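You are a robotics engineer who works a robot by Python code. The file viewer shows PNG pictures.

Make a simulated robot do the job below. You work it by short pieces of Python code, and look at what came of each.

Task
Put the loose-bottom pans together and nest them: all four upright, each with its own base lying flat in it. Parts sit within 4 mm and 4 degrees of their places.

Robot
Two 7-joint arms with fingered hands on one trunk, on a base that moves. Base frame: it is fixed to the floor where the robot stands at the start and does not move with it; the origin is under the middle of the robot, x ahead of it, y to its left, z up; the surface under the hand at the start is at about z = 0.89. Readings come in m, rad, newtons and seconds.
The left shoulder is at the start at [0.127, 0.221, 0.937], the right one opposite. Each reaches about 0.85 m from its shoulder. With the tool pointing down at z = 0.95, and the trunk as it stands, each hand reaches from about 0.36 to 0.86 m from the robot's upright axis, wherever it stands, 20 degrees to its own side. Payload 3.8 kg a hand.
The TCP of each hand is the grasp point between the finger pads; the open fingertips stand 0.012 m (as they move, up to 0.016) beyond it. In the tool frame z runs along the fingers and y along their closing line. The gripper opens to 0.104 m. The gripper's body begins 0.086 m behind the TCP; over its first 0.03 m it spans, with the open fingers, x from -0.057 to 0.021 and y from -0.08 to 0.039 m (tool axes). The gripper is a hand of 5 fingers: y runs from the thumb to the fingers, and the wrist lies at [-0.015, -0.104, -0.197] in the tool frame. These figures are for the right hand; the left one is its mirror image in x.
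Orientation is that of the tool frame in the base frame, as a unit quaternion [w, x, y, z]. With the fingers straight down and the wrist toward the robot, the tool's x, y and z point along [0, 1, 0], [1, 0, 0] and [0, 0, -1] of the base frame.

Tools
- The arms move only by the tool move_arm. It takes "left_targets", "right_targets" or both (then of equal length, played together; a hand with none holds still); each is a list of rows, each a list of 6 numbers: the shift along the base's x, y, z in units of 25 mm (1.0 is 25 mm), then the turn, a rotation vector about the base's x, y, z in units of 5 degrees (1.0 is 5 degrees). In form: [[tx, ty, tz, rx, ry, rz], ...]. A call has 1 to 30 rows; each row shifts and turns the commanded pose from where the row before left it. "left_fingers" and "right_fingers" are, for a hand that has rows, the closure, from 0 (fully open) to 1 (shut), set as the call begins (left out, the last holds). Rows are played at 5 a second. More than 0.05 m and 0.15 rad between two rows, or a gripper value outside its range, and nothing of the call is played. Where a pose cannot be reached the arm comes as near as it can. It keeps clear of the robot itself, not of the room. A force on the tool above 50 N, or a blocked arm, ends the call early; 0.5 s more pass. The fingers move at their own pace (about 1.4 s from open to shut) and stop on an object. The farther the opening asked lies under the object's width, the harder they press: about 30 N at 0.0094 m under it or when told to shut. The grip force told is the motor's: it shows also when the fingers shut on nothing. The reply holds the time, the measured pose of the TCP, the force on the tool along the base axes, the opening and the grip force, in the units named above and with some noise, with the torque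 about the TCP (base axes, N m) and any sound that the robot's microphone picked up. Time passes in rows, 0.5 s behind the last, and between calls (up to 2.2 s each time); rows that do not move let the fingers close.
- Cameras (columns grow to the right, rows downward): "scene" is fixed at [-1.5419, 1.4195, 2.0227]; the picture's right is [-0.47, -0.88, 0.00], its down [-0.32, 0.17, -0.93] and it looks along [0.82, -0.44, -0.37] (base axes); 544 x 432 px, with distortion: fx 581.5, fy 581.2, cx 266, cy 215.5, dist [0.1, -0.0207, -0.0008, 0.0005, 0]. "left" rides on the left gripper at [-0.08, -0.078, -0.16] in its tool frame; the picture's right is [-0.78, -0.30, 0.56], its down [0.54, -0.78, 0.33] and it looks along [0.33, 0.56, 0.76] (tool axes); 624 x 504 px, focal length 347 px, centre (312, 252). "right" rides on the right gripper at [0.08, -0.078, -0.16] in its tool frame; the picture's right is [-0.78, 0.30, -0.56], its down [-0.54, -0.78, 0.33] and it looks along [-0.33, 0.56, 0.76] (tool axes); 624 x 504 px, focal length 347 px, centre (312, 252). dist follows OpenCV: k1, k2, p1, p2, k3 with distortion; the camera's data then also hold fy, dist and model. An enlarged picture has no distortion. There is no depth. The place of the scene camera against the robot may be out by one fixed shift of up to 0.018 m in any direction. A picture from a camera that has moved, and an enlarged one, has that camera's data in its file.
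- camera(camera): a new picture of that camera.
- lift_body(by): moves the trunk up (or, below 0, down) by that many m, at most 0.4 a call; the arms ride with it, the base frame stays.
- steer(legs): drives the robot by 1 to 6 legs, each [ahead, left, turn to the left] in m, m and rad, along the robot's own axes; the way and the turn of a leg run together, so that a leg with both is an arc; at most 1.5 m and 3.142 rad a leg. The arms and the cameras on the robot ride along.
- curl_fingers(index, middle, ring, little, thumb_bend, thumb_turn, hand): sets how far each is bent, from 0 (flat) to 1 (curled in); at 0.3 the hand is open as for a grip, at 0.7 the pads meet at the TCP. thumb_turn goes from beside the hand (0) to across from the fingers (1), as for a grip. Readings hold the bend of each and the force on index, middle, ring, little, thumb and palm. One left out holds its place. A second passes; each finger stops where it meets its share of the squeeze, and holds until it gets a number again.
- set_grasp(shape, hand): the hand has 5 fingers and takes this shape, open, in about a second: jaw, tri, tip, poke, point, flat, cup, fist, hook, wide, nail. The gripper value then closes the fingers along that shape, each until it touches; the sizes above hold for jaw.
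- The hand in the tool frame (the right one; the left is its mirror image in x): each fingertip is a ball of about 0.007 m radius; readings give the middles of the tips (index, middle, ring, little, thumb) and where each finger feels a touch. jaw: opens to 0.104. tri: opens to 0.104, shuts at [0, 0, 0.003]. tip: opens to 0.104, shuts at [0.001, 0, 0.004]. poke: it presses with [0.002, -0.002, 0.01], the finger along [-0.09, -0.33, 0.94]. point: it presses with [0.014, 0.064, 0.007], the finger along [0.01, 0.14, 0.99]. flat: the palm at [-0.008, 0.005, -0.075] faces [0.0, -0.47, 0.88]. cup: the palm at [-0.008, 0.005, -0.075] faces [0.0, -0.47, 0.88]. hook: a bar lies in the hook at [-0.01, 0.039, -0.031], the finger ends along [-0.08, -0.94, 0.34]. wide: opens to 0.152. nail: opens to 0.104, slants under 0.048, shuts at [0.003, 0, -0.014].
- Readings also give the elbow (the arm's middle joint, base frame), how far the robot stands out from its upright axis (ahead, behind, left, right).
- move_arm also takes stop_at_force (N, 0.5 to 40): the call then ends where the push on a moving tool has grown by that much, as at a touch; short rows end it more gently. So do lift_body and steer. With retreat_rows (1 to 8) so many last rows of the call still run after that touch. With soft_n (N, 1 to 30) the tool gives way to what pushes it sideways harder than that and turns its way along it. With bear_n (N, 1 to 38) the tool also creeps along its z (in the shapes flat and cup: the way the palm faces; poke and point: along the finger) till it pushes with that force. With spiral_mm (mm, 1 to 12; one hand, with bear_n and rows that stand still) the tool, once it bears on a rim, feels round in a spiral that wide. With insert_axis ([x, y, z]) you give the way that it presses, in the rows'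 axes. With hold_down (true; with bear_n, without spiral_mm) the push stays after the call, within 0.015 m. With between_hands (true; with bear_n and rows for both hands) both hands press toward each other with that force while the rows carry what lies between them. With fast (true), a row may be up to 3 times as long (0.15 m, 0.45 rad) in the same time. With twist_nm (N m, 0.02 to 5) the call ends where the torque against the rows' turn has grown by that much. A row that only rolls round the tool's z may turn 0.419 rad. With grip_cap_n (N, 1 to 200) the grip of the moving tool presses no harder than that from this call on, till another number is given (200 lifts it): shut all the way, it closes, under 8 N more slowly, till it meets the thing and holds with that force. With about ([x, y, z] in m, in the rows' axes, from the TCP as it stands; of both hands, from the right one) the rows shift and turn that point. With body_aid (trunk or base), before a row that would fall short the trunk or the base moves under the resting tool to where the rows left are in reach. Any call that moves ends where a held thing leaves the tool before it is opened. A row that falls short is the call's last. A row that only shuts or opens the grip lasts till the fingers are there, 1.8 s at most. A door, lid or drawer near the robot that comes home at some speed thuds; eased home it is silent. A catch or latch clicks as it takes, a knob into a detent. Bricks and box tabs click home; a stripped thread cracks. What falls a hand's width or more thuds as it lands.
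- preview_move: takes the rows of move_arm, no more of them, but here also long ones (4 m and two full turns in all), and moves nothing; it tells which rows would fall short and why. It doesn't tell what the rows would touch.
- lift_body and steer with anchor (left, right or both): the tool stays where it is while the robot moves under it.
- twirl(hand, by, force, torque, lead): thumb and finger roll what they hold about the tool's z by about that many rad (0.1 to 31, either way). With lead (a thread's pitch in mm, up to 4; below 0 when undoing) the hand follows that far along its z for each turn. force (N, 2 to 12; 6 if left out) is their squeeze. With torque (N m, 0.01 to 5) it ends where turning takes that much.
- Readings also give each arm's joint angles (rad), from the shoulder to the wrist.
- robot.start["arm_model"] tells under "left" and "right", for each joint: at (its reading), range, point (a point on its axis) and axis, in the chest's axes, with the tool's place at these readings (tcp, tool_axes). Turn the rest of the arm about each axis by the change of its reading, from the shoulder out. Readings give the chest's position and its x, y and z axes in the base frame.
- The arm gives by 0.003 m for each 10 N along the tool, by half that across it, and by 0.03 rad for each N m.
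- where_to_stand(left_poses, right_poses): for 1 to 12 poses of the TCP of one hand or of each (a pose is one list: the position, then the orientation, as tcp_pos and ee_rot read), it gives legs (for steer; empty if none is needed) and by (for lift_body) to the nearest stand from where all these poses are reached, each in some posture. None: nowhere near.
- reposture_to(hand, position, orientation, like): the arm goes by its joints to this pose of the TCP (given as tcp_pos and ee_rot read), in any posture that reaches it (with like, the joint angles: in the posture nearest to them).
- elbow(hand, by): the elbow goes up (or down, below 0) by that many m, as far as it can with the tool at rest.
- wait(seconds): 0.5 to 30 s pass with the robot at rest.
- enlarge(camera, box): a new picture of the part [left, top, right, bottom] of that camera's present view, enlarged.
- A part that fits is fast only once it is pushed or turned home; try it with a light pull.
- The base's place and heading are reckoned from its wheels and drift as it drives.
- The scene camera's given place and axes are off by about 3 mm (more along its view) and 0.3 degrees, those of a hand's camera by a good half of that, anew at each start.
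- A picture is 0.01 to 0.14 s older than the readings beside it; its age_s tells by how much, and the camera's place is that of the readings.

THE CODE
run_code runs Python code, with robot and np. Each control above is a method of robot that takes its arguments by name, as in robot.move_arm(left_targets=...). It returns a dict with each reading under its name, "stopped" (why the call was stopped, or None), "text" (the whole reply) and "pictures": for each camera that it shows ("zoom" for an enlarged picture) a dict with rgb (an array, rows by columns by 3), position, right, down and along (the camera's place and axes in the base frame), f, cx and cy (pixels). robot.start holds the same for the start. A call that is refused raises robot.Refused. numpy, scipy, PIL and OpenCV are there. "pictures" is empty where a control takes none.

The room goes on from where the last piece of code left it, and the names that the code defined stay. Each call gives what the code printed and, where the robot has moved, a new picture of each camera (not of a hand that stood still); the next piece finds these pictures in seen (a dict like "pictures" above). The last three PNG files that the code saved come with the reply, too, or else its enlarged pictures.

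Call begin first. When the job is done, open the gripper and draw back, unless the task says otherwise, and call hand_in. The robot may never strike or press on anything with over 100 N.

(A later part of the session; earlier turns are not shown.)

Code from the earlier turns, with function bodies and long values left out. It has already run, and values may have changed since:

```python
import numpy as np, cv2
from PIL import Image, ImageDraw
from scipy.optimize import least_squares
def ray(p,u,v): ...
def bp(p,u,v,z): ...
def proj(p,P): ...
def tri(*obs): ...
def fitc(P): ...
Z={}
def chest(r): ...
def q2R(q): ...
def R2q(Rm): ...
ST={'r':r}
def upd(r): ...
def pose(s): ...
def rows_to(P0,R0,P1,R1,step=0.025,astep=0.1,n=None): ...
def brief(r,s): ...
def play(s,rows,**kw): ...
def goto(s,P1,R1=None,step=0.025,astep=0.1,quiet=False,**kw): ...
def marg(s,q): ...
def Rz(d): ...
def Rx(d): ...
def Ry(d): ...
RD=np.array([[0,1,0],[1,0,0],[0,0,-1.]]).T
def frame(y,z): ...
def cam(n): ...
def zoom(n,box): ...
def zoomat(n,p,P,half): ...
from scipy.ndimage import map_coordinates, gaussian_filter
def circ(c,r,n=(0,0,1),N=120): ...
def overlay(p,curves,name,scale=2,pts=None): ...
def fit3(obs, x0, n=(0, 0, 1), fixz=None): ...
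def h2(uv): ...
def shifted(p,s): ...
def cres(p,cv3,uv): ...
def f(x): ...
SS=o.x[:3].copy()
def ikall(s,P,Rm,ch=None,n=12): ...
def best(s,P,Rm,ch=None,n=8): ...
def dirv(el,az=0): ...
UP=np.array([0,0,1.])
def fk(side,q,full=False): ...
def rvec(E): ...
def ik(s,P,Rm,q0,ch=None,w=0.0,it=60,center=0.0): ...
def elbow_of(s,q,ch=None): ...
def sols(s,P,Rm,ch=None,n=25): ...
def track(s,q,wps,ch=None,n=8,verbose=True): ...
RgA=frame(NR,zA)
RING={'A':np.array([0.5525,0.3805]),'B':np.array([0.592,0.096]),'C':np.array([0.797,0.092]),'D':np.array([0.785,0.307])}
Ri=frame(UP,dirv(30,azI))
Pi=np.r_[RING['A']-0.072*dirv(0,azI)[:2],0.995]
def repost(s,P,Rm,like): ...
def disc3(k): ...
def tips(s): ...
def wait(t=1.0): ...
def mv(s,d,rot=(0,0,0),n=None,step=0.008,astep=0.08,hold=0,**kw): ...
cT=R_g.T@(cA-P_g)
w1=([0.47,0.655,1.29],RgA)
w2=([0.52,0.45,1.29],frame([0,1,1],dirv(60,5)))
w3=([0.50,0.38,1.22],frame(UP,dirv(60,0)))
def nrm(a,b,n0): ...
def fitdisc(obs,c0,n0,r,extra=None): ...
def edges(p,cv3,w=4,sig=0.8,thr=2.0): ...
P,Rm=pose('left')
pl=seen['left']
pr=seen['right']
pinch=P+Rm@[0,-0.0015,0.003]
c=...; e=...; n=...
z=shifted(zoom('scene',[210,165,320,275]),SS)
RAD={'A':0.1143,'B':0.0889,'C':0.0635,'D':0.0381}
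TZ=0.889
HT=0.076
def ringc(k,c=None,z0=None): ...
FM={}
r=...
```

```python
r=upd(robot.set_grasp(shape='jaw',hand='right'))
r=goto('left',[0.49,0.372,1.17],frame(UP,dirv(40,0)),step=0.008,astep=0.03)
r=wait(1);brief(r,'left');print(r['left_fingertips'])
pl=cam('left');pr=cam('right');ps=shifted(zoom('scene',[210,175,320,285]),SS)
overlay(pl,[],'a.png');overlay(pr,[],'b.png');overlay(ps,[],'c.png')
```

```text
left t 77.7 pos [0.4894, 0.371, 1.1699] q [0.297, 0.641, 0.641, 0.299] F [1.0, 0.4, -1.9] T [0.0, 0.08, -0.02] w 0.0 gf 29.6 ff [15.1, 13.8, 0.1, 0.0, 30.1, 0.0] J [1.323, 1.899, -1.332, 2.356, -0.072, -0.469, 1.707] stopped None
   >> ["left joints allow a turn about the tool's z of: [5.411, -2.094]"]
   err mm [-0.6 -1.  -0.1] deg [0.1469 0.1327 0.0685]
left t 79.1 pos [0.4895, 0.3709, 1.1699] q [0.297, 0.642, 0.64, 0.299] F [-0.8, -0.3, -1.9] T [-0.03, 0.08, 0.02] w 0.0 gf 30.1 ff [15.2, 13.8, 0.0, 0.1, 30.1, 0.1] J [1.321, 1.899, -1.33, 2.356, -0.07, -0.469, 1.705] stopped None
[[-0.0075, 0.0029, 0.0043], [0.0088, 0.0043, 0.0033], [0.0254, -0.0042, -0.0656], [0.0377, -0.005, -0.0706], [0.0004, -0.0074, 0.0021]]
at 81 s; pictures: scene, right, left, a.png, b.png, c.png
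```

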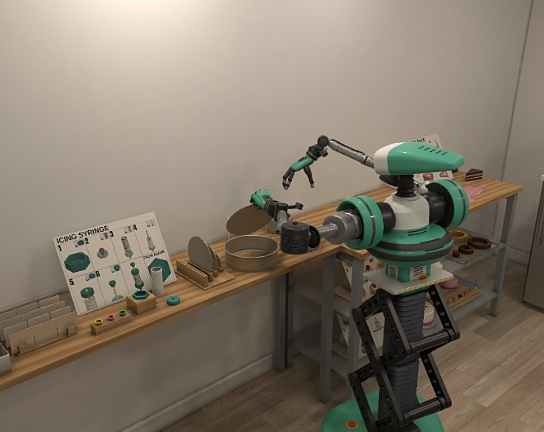

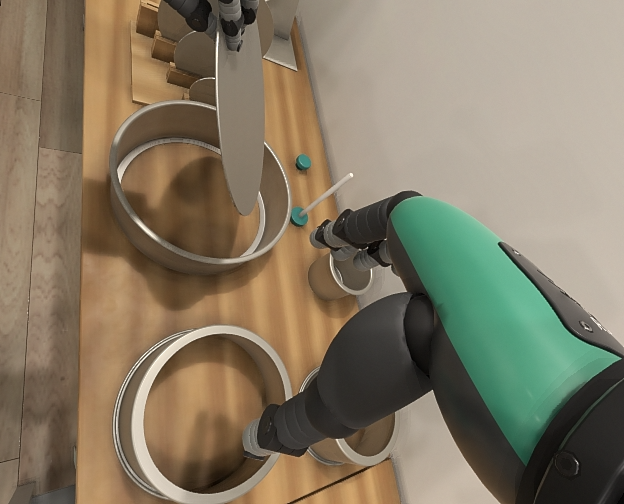

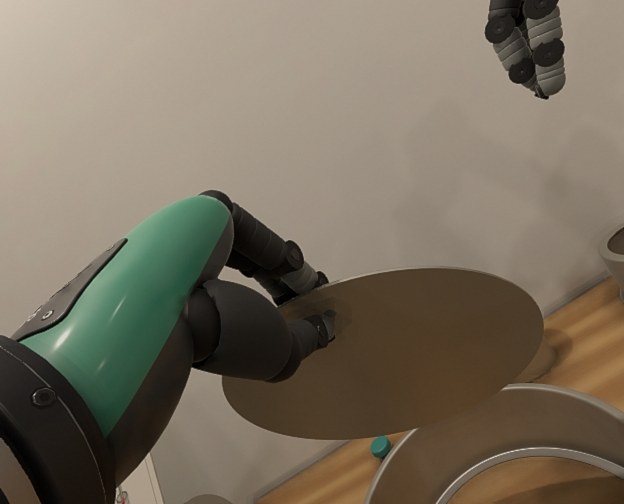

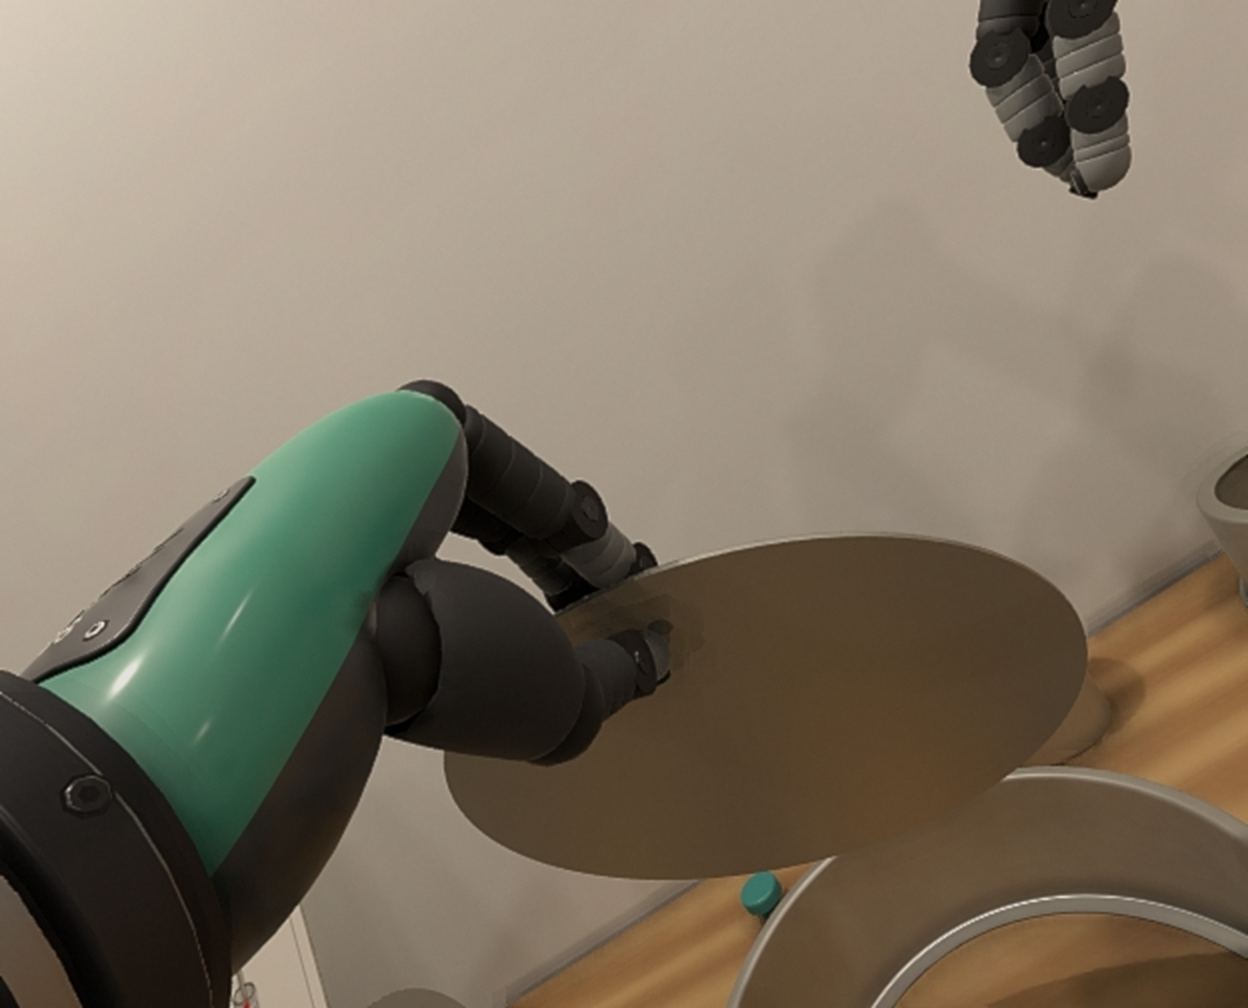

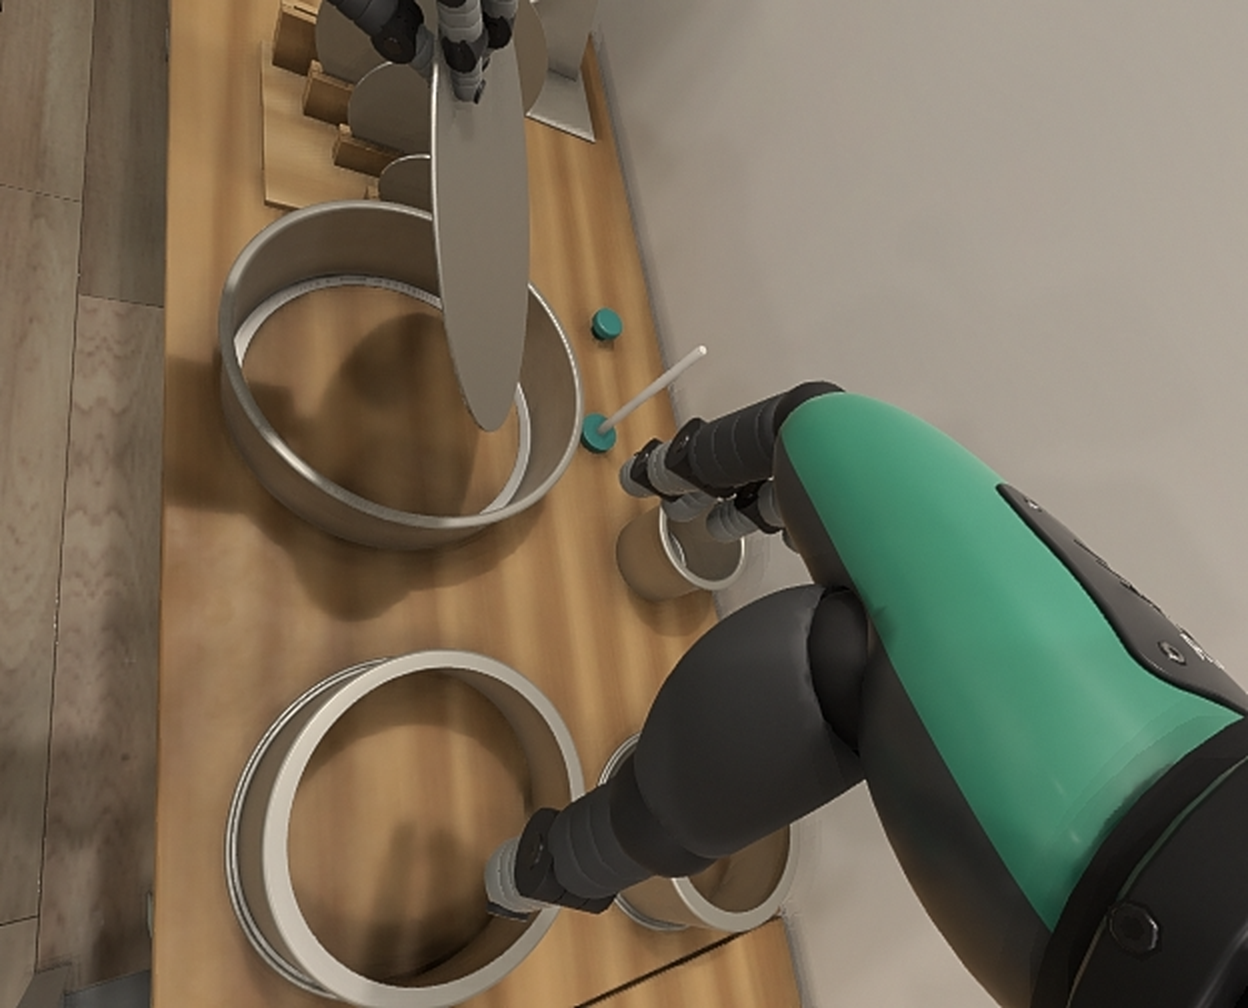

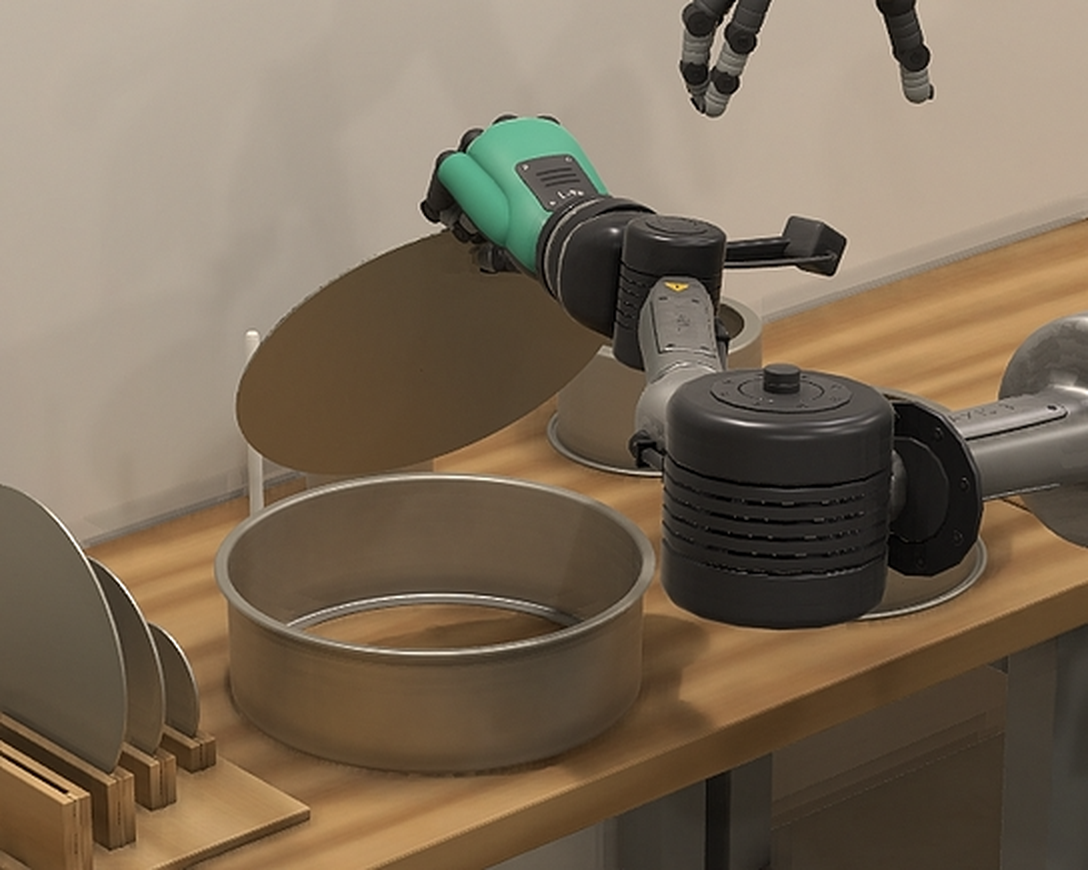

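```python
P,Rm=pose('left');pinch=P+Rm@[0,-0.002,0.003]
ul=h2([(1087,660),(1040,580),(900,535),(760,545),(660,568),(444,770),(500,847),(660,880),(800,862),(1000,781),(1060,730)])
ur=h2([(431,120),(437,270),(460,385),(487,430),(515,380),(529,220),(520,60)])
us=h2([(236,415),(270,335),(350,272),(430,236),(270,460),(350,474),(450,455),(540,407),(595,355)])
ex=lambda c,n:[((pinch-c)@n)*1000]
for name,obs in [('L',[(pl,ul)]),('R',[(pr,ur)]),('S',[(ps,us)]),('all',[(pl,ul),(pr,ur),(ps,us)])]:
    c,n,e=fitdisc(obs,P+Rm@[0.01,-0.02,0.088],Rm@[-0.1,0.96,0.26],0.112,extra=ex)
    print(name,c,n,np.abs(e).max().round(1),'tool',Rm.T@(c-P),Rm.T@n,'tilt',np.degrees(np.arccos(abs(n[2]))).round(1))
def fitring(p,uv,c0,z,r,free_r=False):
    def f(x): return np.array(cres(p,circ([x[0],x[1],z],x[2] if free_r else r,N=720),uv))
    o=least_squares(f,np.r_[c0[:2],r],x_scale=.01,loss='soft_l1');return o.x,np.abs(o.fun).max().round(1)
zr=zoomat('right',pr,[0.55,0.38,0.93],115)
overlay(zr,ringc('A'),'a.png')
print('R',fitring(pr,h2([(218,330),(250,245),(350,200),(420,208),(560,320),(583,405),(545,497),(440,530),(330,500),(245,415)]),RING['A'],0.9635,0.1221,True))
print('S',fitring(ps,h2([(214,570),(260,513),(350,481),(440,474),(560,491),(655,570),(600,634),(430,660),(280,633)]),RING['A'],0.9635,0.1221,True))
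print('L',fitring(Z['A1'],[(238,245),(270,125),(360,52),(510,18),(620,33),(255,330),(330,425),(450,495)],RING['A'],0.9635,0.1221,True))
```

```text
L [0.541  0.3846 1.0958] [ 0.8307 -0.0374  0.5555] 2.2 tool [ 0.0135 -0.0235  0.0872] [-0.0342  0.9603  0.277 ] tilt 56.3
R [0.5376 0.3817 1.0954] [ 0.8386 -0.0474  0.5427] 0.9 tool [ 0.0106 -0.026   0.0848] [-0.0442  0.9556  0.2912] tilt 57.1
S [0.5383 0.3875 1.0947] [ 0.8359 -0.0371  0.5476] 0.9 tool [ 0.0163 -0.0261  0.0858] [-0.0339  0.9576  0.286 ] tilt 56.8
all [0.5383 0.3846 1.0963] [ 0.8312 -0.0436  0.5542] 3.5 tool [ 0.0135 -0.0249  0.0848] [-0.0404  0.9597  0.2782] tilt 56.3
R (array([0.5476, 0.3754, 0.1231]), np.float64(2.1))
S (array([0.5489, 0.3817, 0.1226]), np.float64(3.5))
L (array([0.5535, 0.3803, 0.1211]), np.float64(1.6))
at 83 s; pictures: a.png
```

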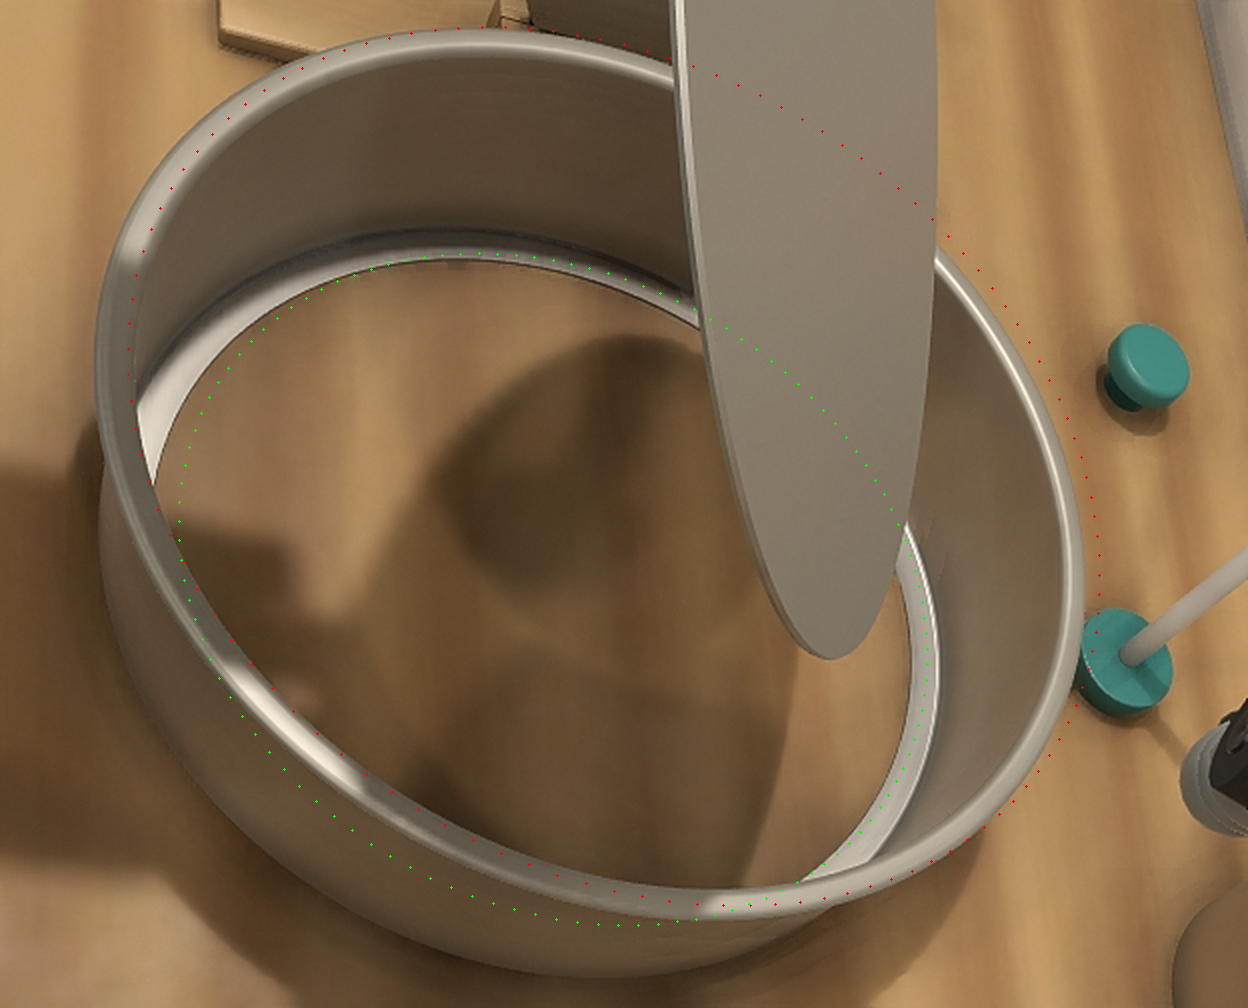

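```python
def toolfor(cT,nT,center,theta,az):
    # tool pose that puts a held disc (centre cT, normal nT in tool) at centre, sloping down toward azimuth az
    nT=np.array(nT)/np.linalg.norm(nT)
    Ft=frame(nT,np.array([0,0,1.])-nT*nT[2]);Fw=frame(UP,dirv(theta,az))
    Rm=Fw@Ft.T;return np.array(center)-Rm@cT,Rm
RING['A']=np.array([0.552,0.379])
cT=np.array([0.0135,-0.0245,0.086]);nT=np.array([-0.038,0.957,0.29])
P1,R1=toolfor(cT,nT,np.r_[RING['A']+[0.004,0],1.035],30,0)
print(P1,R1[:,2])
P2,R2=toolfor(cT,nT,np.r_[RING['A']+[0.008,0],0.95],31,0)
print(P2)
track('left',np.array(ST['r']['left_joint angles']),[(P1,R1),(P2,R2),(P2-[0.05,0,0],R2)])
r=goto('left',P1,R1,step=0.008,astep=0.03)
r=wait(1);brief(r,'left');print(r['left_fingertips'])
def look3(box=[210,195,310,285]):
    return cam('left'),cam('right'),shifted(zoom('scene',box),SS)
pl,pr,ps=look3()
P,Rm=pose('left');cv=[circ(P+Rm@cT,0.112,Rm@nT)]+ringc('A')
zr=zoomat('right',pr,[0.53,0.38,1.0],140)
overlay(pl,cv,'a.png');overlay(zr,cv,'b.png');overlay(ps,cv,'c.png')
```

```text
[0.4779 0.3665 1.0789] [ 0.9738  0.     -0.2276]
[0.4827 0.3665 0.9953]
    [ 1.22  1.64 -1.86  2.15 -1.33 -1.19  2.6 ] marg 0.15 err 0.0 jump 0.26 elb [0.0332 0.5137 1.2152]
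    [ 0.83  1.44 -1.64  1.93 -1.4  -1.33  2.66] marg 0.34 err 0.0 jump 0.06 elb [0.0737 0.506  1.1762]
    [ 0.58  1.53 -1.5   2.04 -1.46 -1.42  2.65] marg 0.34 err 0.0 jump 0.04 elb [0.0499 0.5112 1.1927]
left t 89.1 pos [0.4787, 0.3672, 1.0787] q [0.446, 0.543, 0.565, 0.431] F [0.2, 0.2, -2.0] T [-0.01, 0.17, -0.02] w 0.0 gf 30.0 ff [15.4, 12.9, 0.0, 0.0, 30.1, 0.1] J [1.377, 1.642, -2.018, 2.152, -1.34, -1.182, 2.594] stopped None
   >> ["left joints allow a turn about the tool's z of: [1.571, -1.047]"]
   err mm [ 0.7505  0.7173 -0.2311] deg [0.1522 0.1245 0.1218]
left t 90.5 pos [0.4775, 0.3667, 1.0773] q [0.446, 0.543, 0.565, 0.431] F [-0.1, 0.3, -1.3] T [-0.03, 0.18, 0.01] w 0.0 gf 30.1 ff [15.3, 12.9, 0.0, 0.0, 29.9, 0.0] J [1.377, 1.641, -2.016, 2.15, -1.339, -1.18, 2.594] stopped None
[[-0.0089, 0.0038, 0.0048], [0.0088, 0.0043, 0.0033], [0.0254, -0.0042, -0.0656], [0.0377, -0.005, -0.0706], [0.0004, -0.0074, 0.0021]]
at 93 s; pictures: scene, left, a.png, b.png, c.png
```

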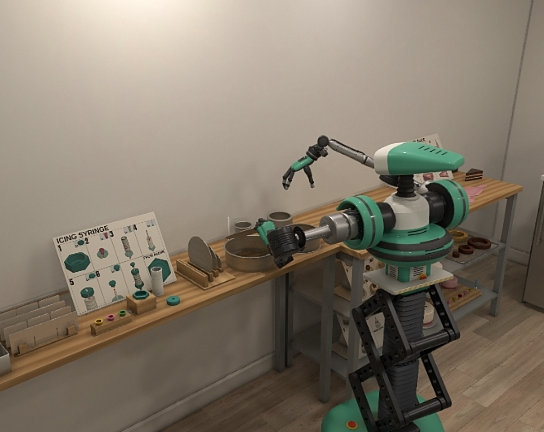

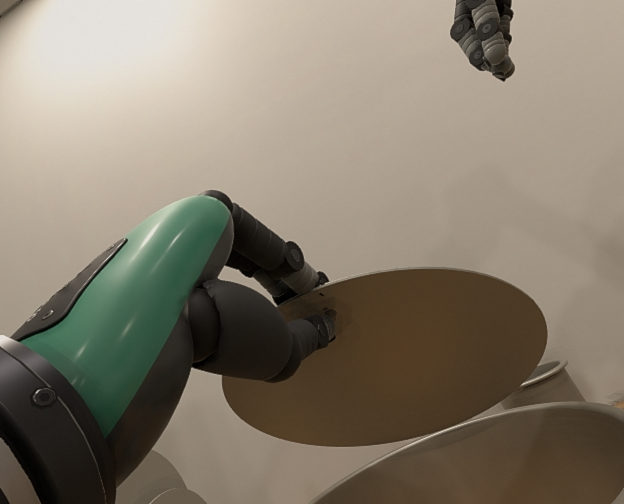

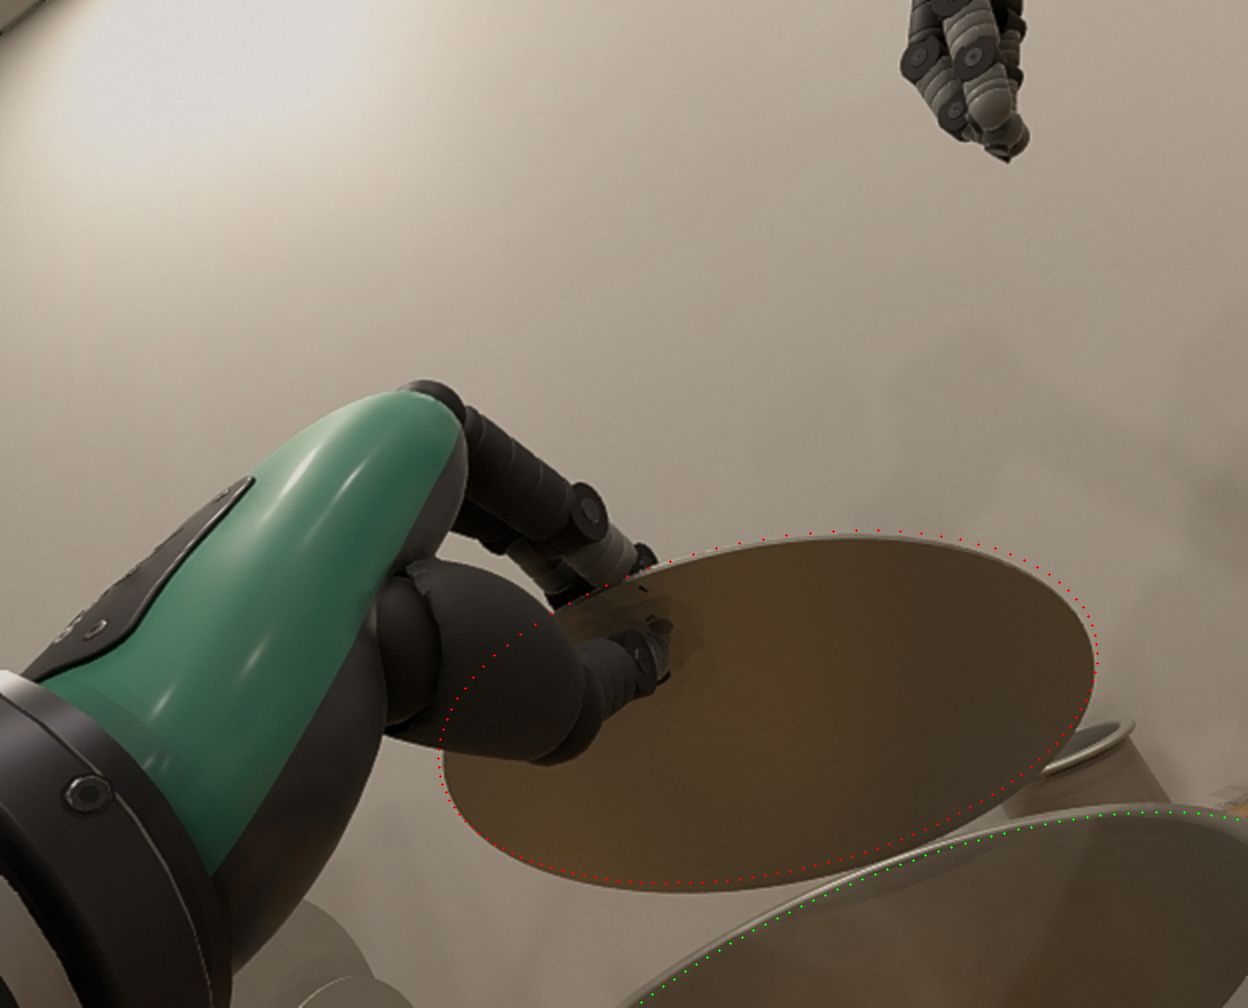

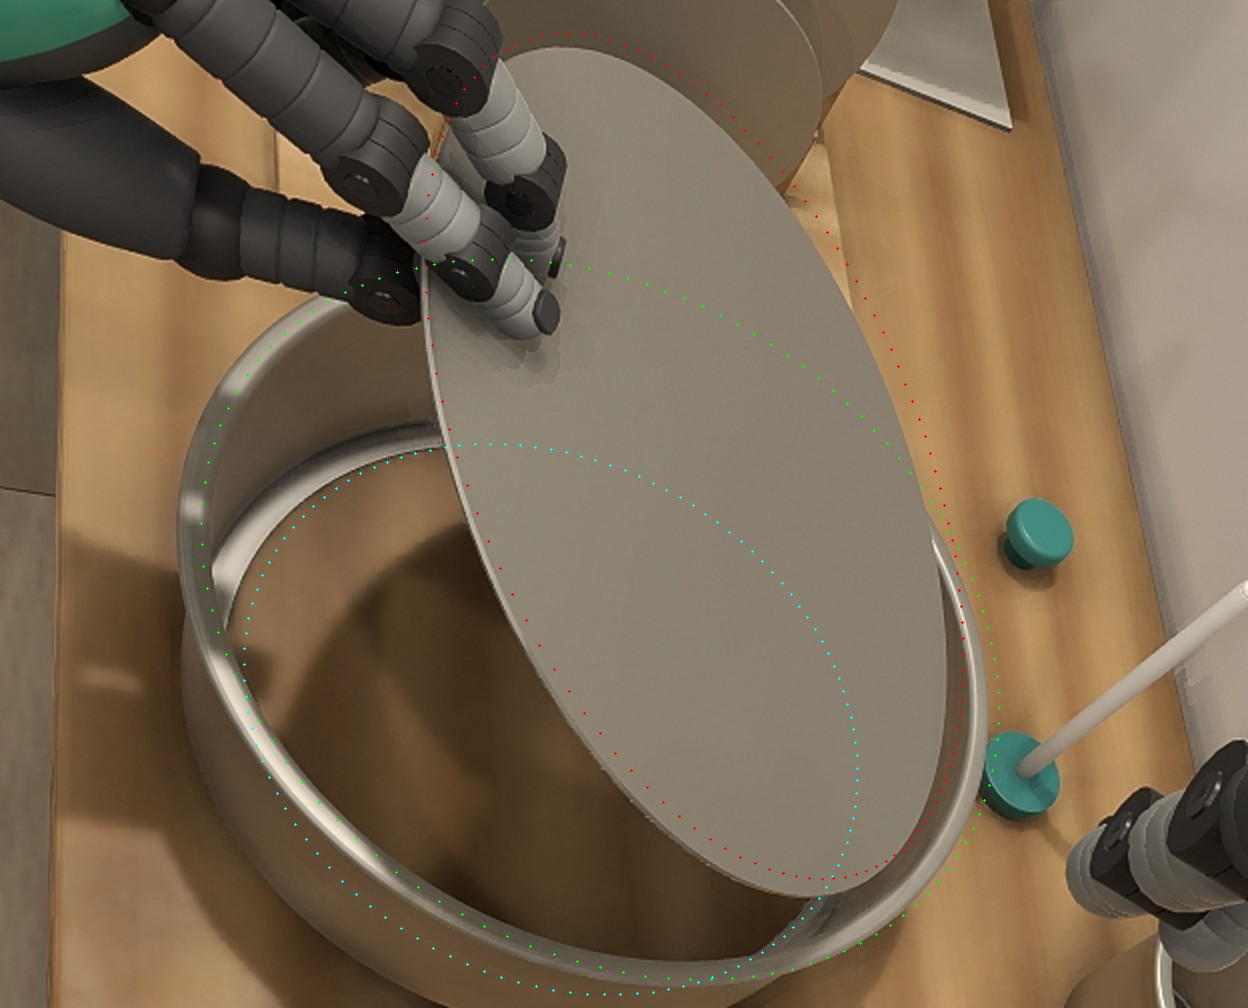

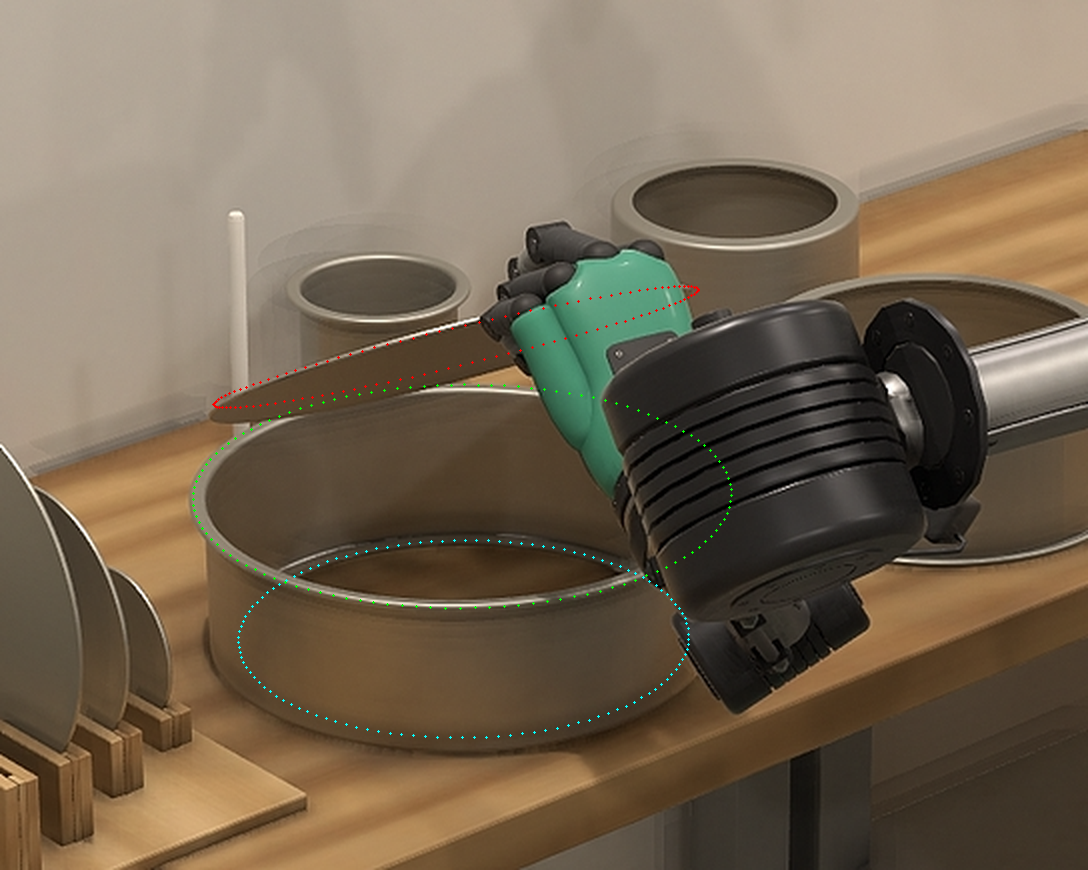

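```python
def bpl(p,u,v,P0,n):
    o,d=ray(p,u,v);return o+d*((P0-o)@n)/(d@n)
for nm,(u,v) in dict(ip=(385,285),ip_low=(375,322),mid_low=(290,290),mcp=(220,220),mcp_low=(210,278),base_low=(60,215),base_low2=(0,185),itip=(525,310),idip=(470,258),ipip=(380,155)).items():
    print(nm,[np.round(Rm.T@(bpl(zr,u/2,v/2,P+Rm@[x,0,0],Rm[:,0])-P),4) for x in (0,-0.009)])
print(tri((zr,385/2,295/2),(pl,646/2,660/2)))
X=tri((zr,385/2,295/2),(pl,646/2,660/2))[0];print(Rm.T@(X-P))
pinch=P+Rm@[0,-0.002,0.003]
ur=h2([(560,46),(680,92),(790,200),(880,360),(930,530),(946,680),(915,840),(830,895),(700,860),(590,750),(500,580),(440,420),(423,300)])
ul=h2([(1094,680),(1040,585),(900,536),(760,547),(660,570),(444,770),(500,855),(660,893),(800,879),(950,828),(1060,752)])
for name,obs in [('L',[(pl,ul)]),('R',[(zr,ur)])]:
    c,n,e=fitdisc(obs,P+Rm@cT,Rm@nT,0.112,extra=lambda c,n:[((pinch-c)@n)*1000])
    print(name,c,n,np.abs(e).max().round(1),'tool',Rm.T@(c-P),Rm.T@n,'tilt',np.degrees(np.arccos(abs(n[2]))).round(1))
print('R ring',fitring(zr,h2([(177,520),(215,380),(320,300),(190,625),(260,765),(400,895),(600,978),(740,986),(900,910),(975,780),(985,690),(950,545)]),RING['A'],0.9635,0.1221,True))
```

```text
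ip [array([-0.    , -0.0211, -0.0165]), array([-0.009 , -0.0122, -0.019 ])]
ip_low [array([-0.    , -0.033 , -0.0134]), array([-0.009 , -0.0237, -0.0159])]
mid_low [array([-0.    , -0.0377, -0.0306]), array([-0.009 , -0.0283, -0.0326])]
mcp [array([-0.    , -0.0297, -0.0485]), array([-0.009 , -0.0205, -0.05  ])]
mcp_low [array([-0.    , -0.0471, -0.0442]), array([-0.009 , -0.0374, -0.0458])]
base_low [array([-0.    , -0.0527, -0.0724]), array([-0.009 , -0.0428, -0.0731])]
base_low2 [array([-0.    , -0.0535, -0.0834]), array([-0.009 , -0.0436, -0.0837])]
itip [array([-0.    , -0.0051,  0.0087]), array([-0.009 ,  0.0033,  0.0055])]
idip [array([-0.    , -0.0006, -0.0069]), array([-0.009 ,  0.0076, -0.0097])]
ipip [array([-0.    ,  0.0101, -0.032 ]), array([-0.009,  0.018, -0.034])]
(array([0.4568, 0.3583, 1.0664]), [array([-0.1, -0.8]), array([0.7, 0.2])])
[-0.0078 -0.0157 -0.0177]
L [0.5567 0.3809 1.0304] [0.5132 0.0061 0.8582] 1.8 tool [ 0.015  -0.0269  0.0879] [-0.0305  0.9527  0.3024] tilt 30.9
R [0.5547 0.3759 1.0298] [ 0.5263 -0.0063  0.8503] 2.3 tool [ 0.01   -0.0282  0.0861] [-0.0427  0.9475  0.317 ] tilt 31.8
R ring (array([0.547 , 0.3758, 0.1222]), np.float64(2.4))
at 93 s; pictures: none, as the robot has not moved
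```

```python
cT=np.array([0.0135,-0.0272,0.087]);nT=np.array([-0.035,0.95,0.31])
r=mv('left',[0,0,-0.06],step=0.004,stop_at_force=3,hold=3)
pr=cam('right');zr=zoomat('right',pr,[0.54,0.38,0.95],115)
P,Rm=pose('left');cv=[circ(P+Rm@cT,0.112,Rm@nT)]+ringc('A')
overlay(zr,cv,'b.png')
```

```text
left t 99.2 pos [0.4795, 0.3668, 1.0178] q [0.446, 0.543, 0.565, 0.431] F [0.5, 0.6, -2.0] T [-0.05, 0.17, -0.01] w 0.0 gf 29.6 ff [16.9, 12.4, 0.0, 0.0, 31.1, 0.1] J [1.271, 1.484, -2.072, 1.997, -1.37, -1.349, 2.648] stopped None
   >> ["left joints allow a turn about the tool's z of: [1.745, -0.698]"]
at 101 s; pictures: scene, left, b.png
```

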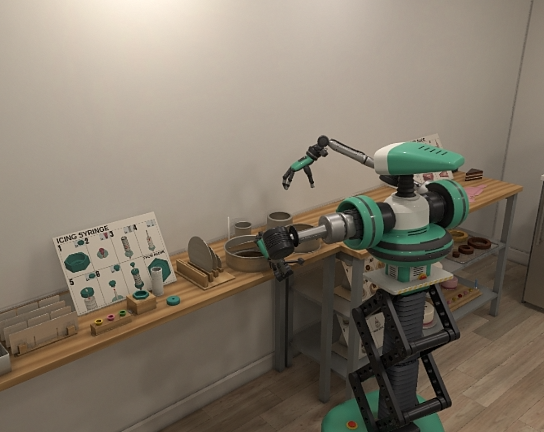

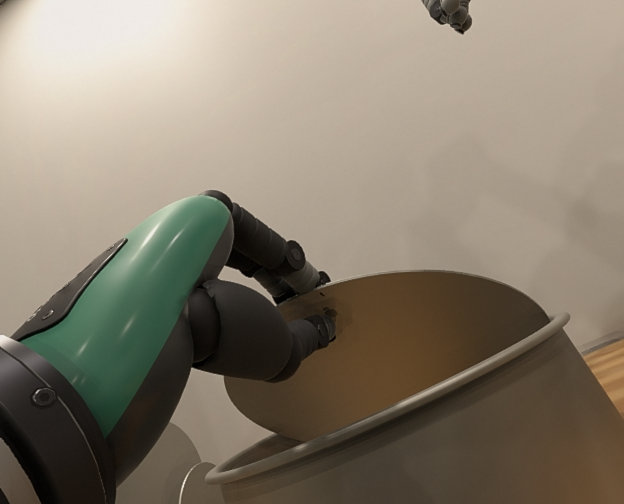

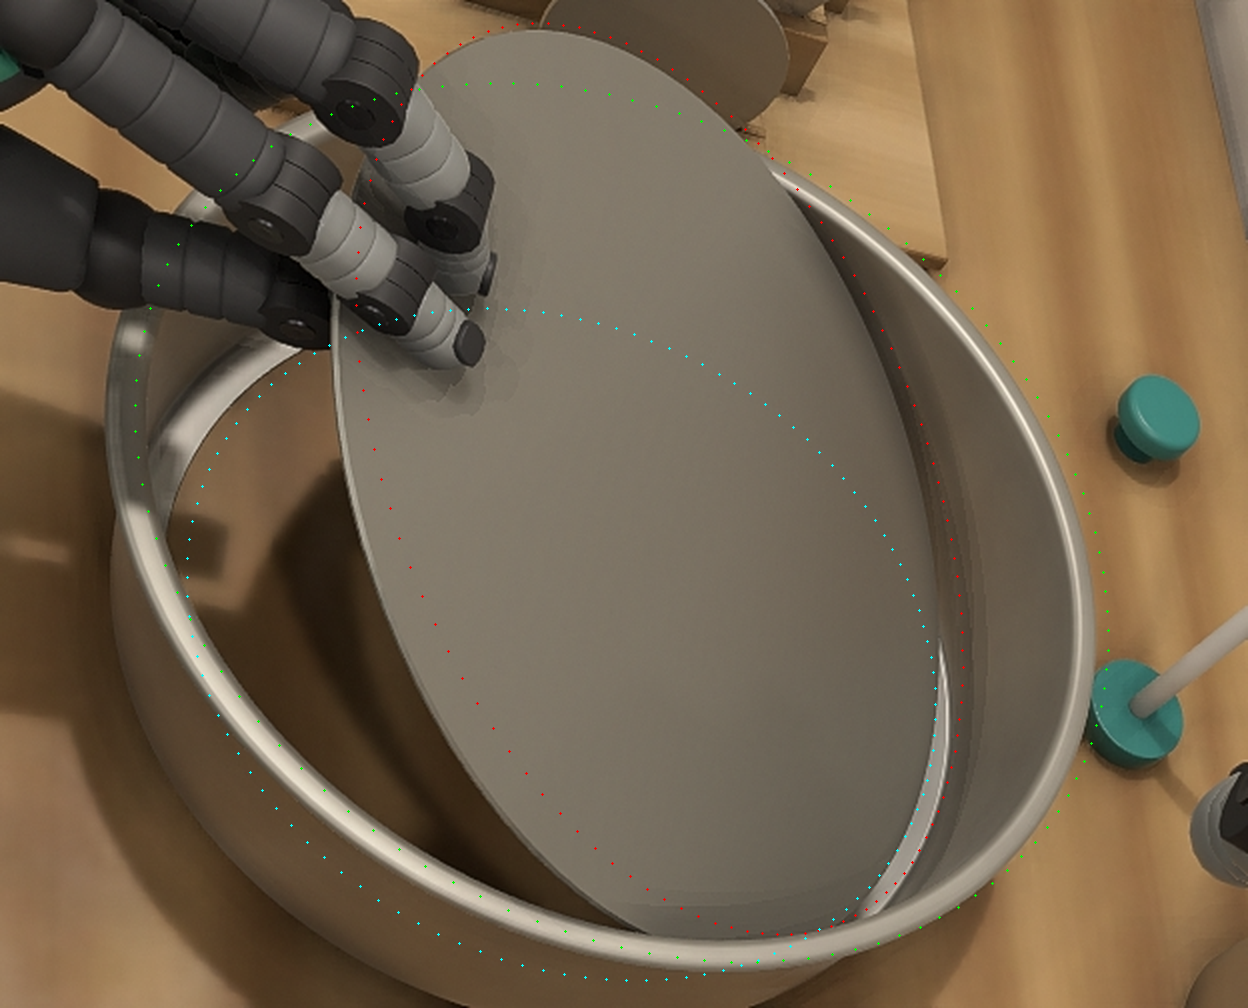

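```python
zr0=zr
r=mv('left',[0.003,0,-0.010],step=0.002,stop_at_force=3,hold=4)
pr=cam('right');zr=zoomat('right',pr,[0.54,0.38,0.95],115)
overlay(zr,[],'b.png')
def diff(p0,p1,name,k=3,scale=2):
    a=np.array(p0['rgb']).astype(float);b=np.array(p1['rgb']).astype(float)
    b=b*a.mean((0,1))/b.mean((0,1))
    im=Image.fromarray(np.clip(128+(b-a)*k,0,255).astype(np.uint8));im.resize((im.width*scale,im.height*scale)).save(name)
diff(zr0,zr,'c.png',scale=1)
```

```text
left t 105.1 pos [0.4818, 0.367, 1.0089] q [0.446, 0.543, 0.565, 0.431] F [0.3, 0.4, -1.7] T [-0.05, 0.17, -0.03] w 0.0 gf 29.3 ff [16.7, 12.3, 0.0, 0.1, 30.6, 0.0] J [1.255, 1.452, -2.075, 1.963, -1.367, -1.372, 2.656] stopped None
   >> ["left joints allow a turn about the tool's z of: [1.745, -0.698]"]
at 107 s; pictures: scene, left, b.png, c.png
```

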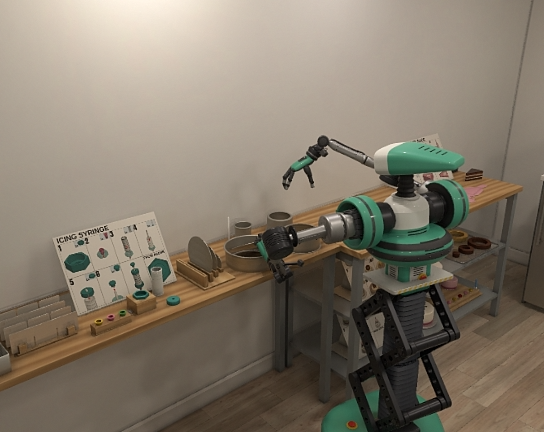

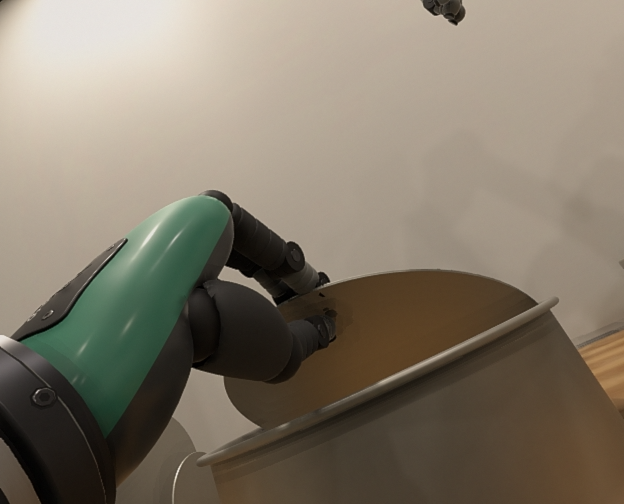

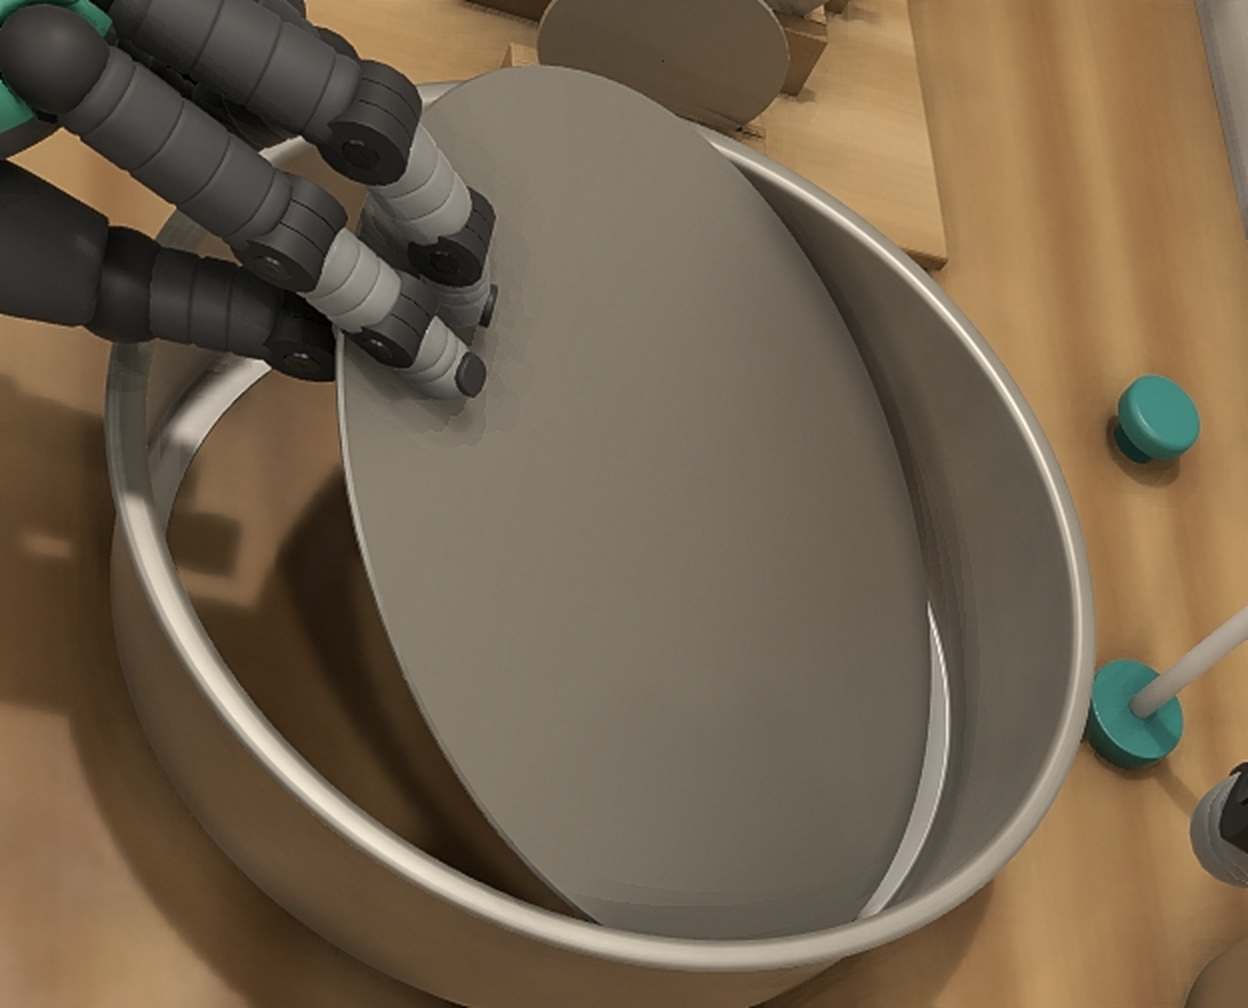

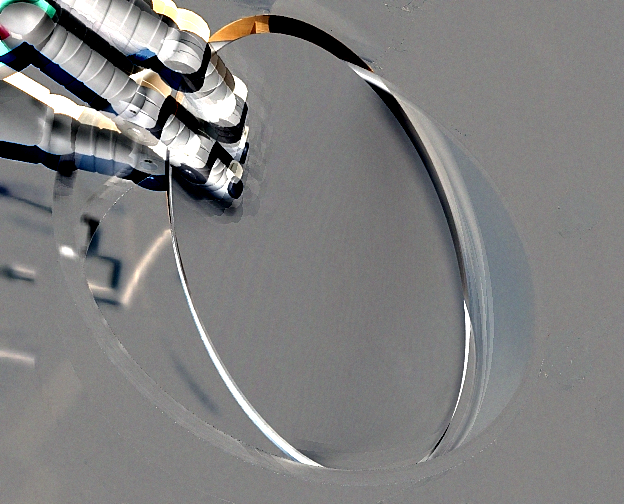

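```python
def autodisc(ps,c,n,r,extra=None,w=(8,4,3),mask=None):
    for ww in w:
        obs=[]
        for p in ps:
            uv=edges(p,circ(c,r,n,90),ww)
            if mask: uv=[q for q in uv if mask(p,q)]
            obs.append((p,uv))
        def f(x):
            nn=nrm(x[3],x[4],n);cv=circ(x[:3],r,nn,540);e=[]
            for p,uv in obs:e+=cres(p,cv,uv)
            if extra:e+=extra(x[:3],nn)
            return np.array(e)
        o=least_squares(f,np.r_[c,0,0],x_scale=[.01,.01,.01,.1,.1],loss='cauchy',f_scale=0.5,max_nfev=25)
        c,n=o.x[:3],nrm(o.x[3],o.x[4],n)
    return c,n,np.median(np.abs(o.fun))
P,Rm=pose('left');pinch=P+Rm@[0,-0.002,0.003]
ur=h2([(545,66),(640,92),(740,172),(830,300),(900,460),(929,620),(920,760),(890,860),(600,922),(500,830),(410,690),(360,560),(340,420)])
c,n,e=fitdisc([(zr,ur)],P+Rm@cT,Rm@nT,0.112,extra=lambda c,n:[((pinch-c)@n)*1000])
print(c,n,np.round(e,1),'tilt',np.degrees(np.arccos(n[2])))
x,e=fitring(zr,h2([(106,420),(125,290),(200,180),(122,550),(190,715),(330,855),(520,948),(720,972),(900,935),(1050,810),(1095,640),(1050,430),(930,265),(780,158)]),RING['A'],0.9635,0.1221,True);print('ring',x,e)
x2,e=fitring(zr0,h2([(168,520),(200,440),(250,380),(300,350)])+[(467,370),(461,403),(446,435),(432,458)],RING['A'],0.891,0.1033,True);print('ledge',x2,e)
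low=circ(c,0.112,n,360);low=low[low[:,2].argmin()];print('low',low,'radial',np.hypot(*(low[:2]-x[:2])),'d',c[:2]-x[:2])
overlay(zr,[circ(c,0.112,n),circ(np.r_[x[:2],0.9635],x[2]),circ(np.r_[x[:2],0.891],0.1033),circ(np.r_[x[:2],0.891],0.1143)],'b.png')
```

```text
[0.5557 0.3739 0.9592] [ 0.5473 -0.0339  0.8362] [ 0.7 -0.1 -0.   0.4 -0.6 -0.4  0.6  0.2  0.7  0.3 -0.4 -0.8  0.3  0.4] tilt 33.25584054513015
ring [0.5476 0.3763 0.1236] 4.5
ledge [0.5494 0.3744 0.1063] 1.6
low [0.6492 0.3681 0.8978] radial 0.10188568653507907 d [ 0.0081 -0.0023]
at 107 s; pictures: b.png
```

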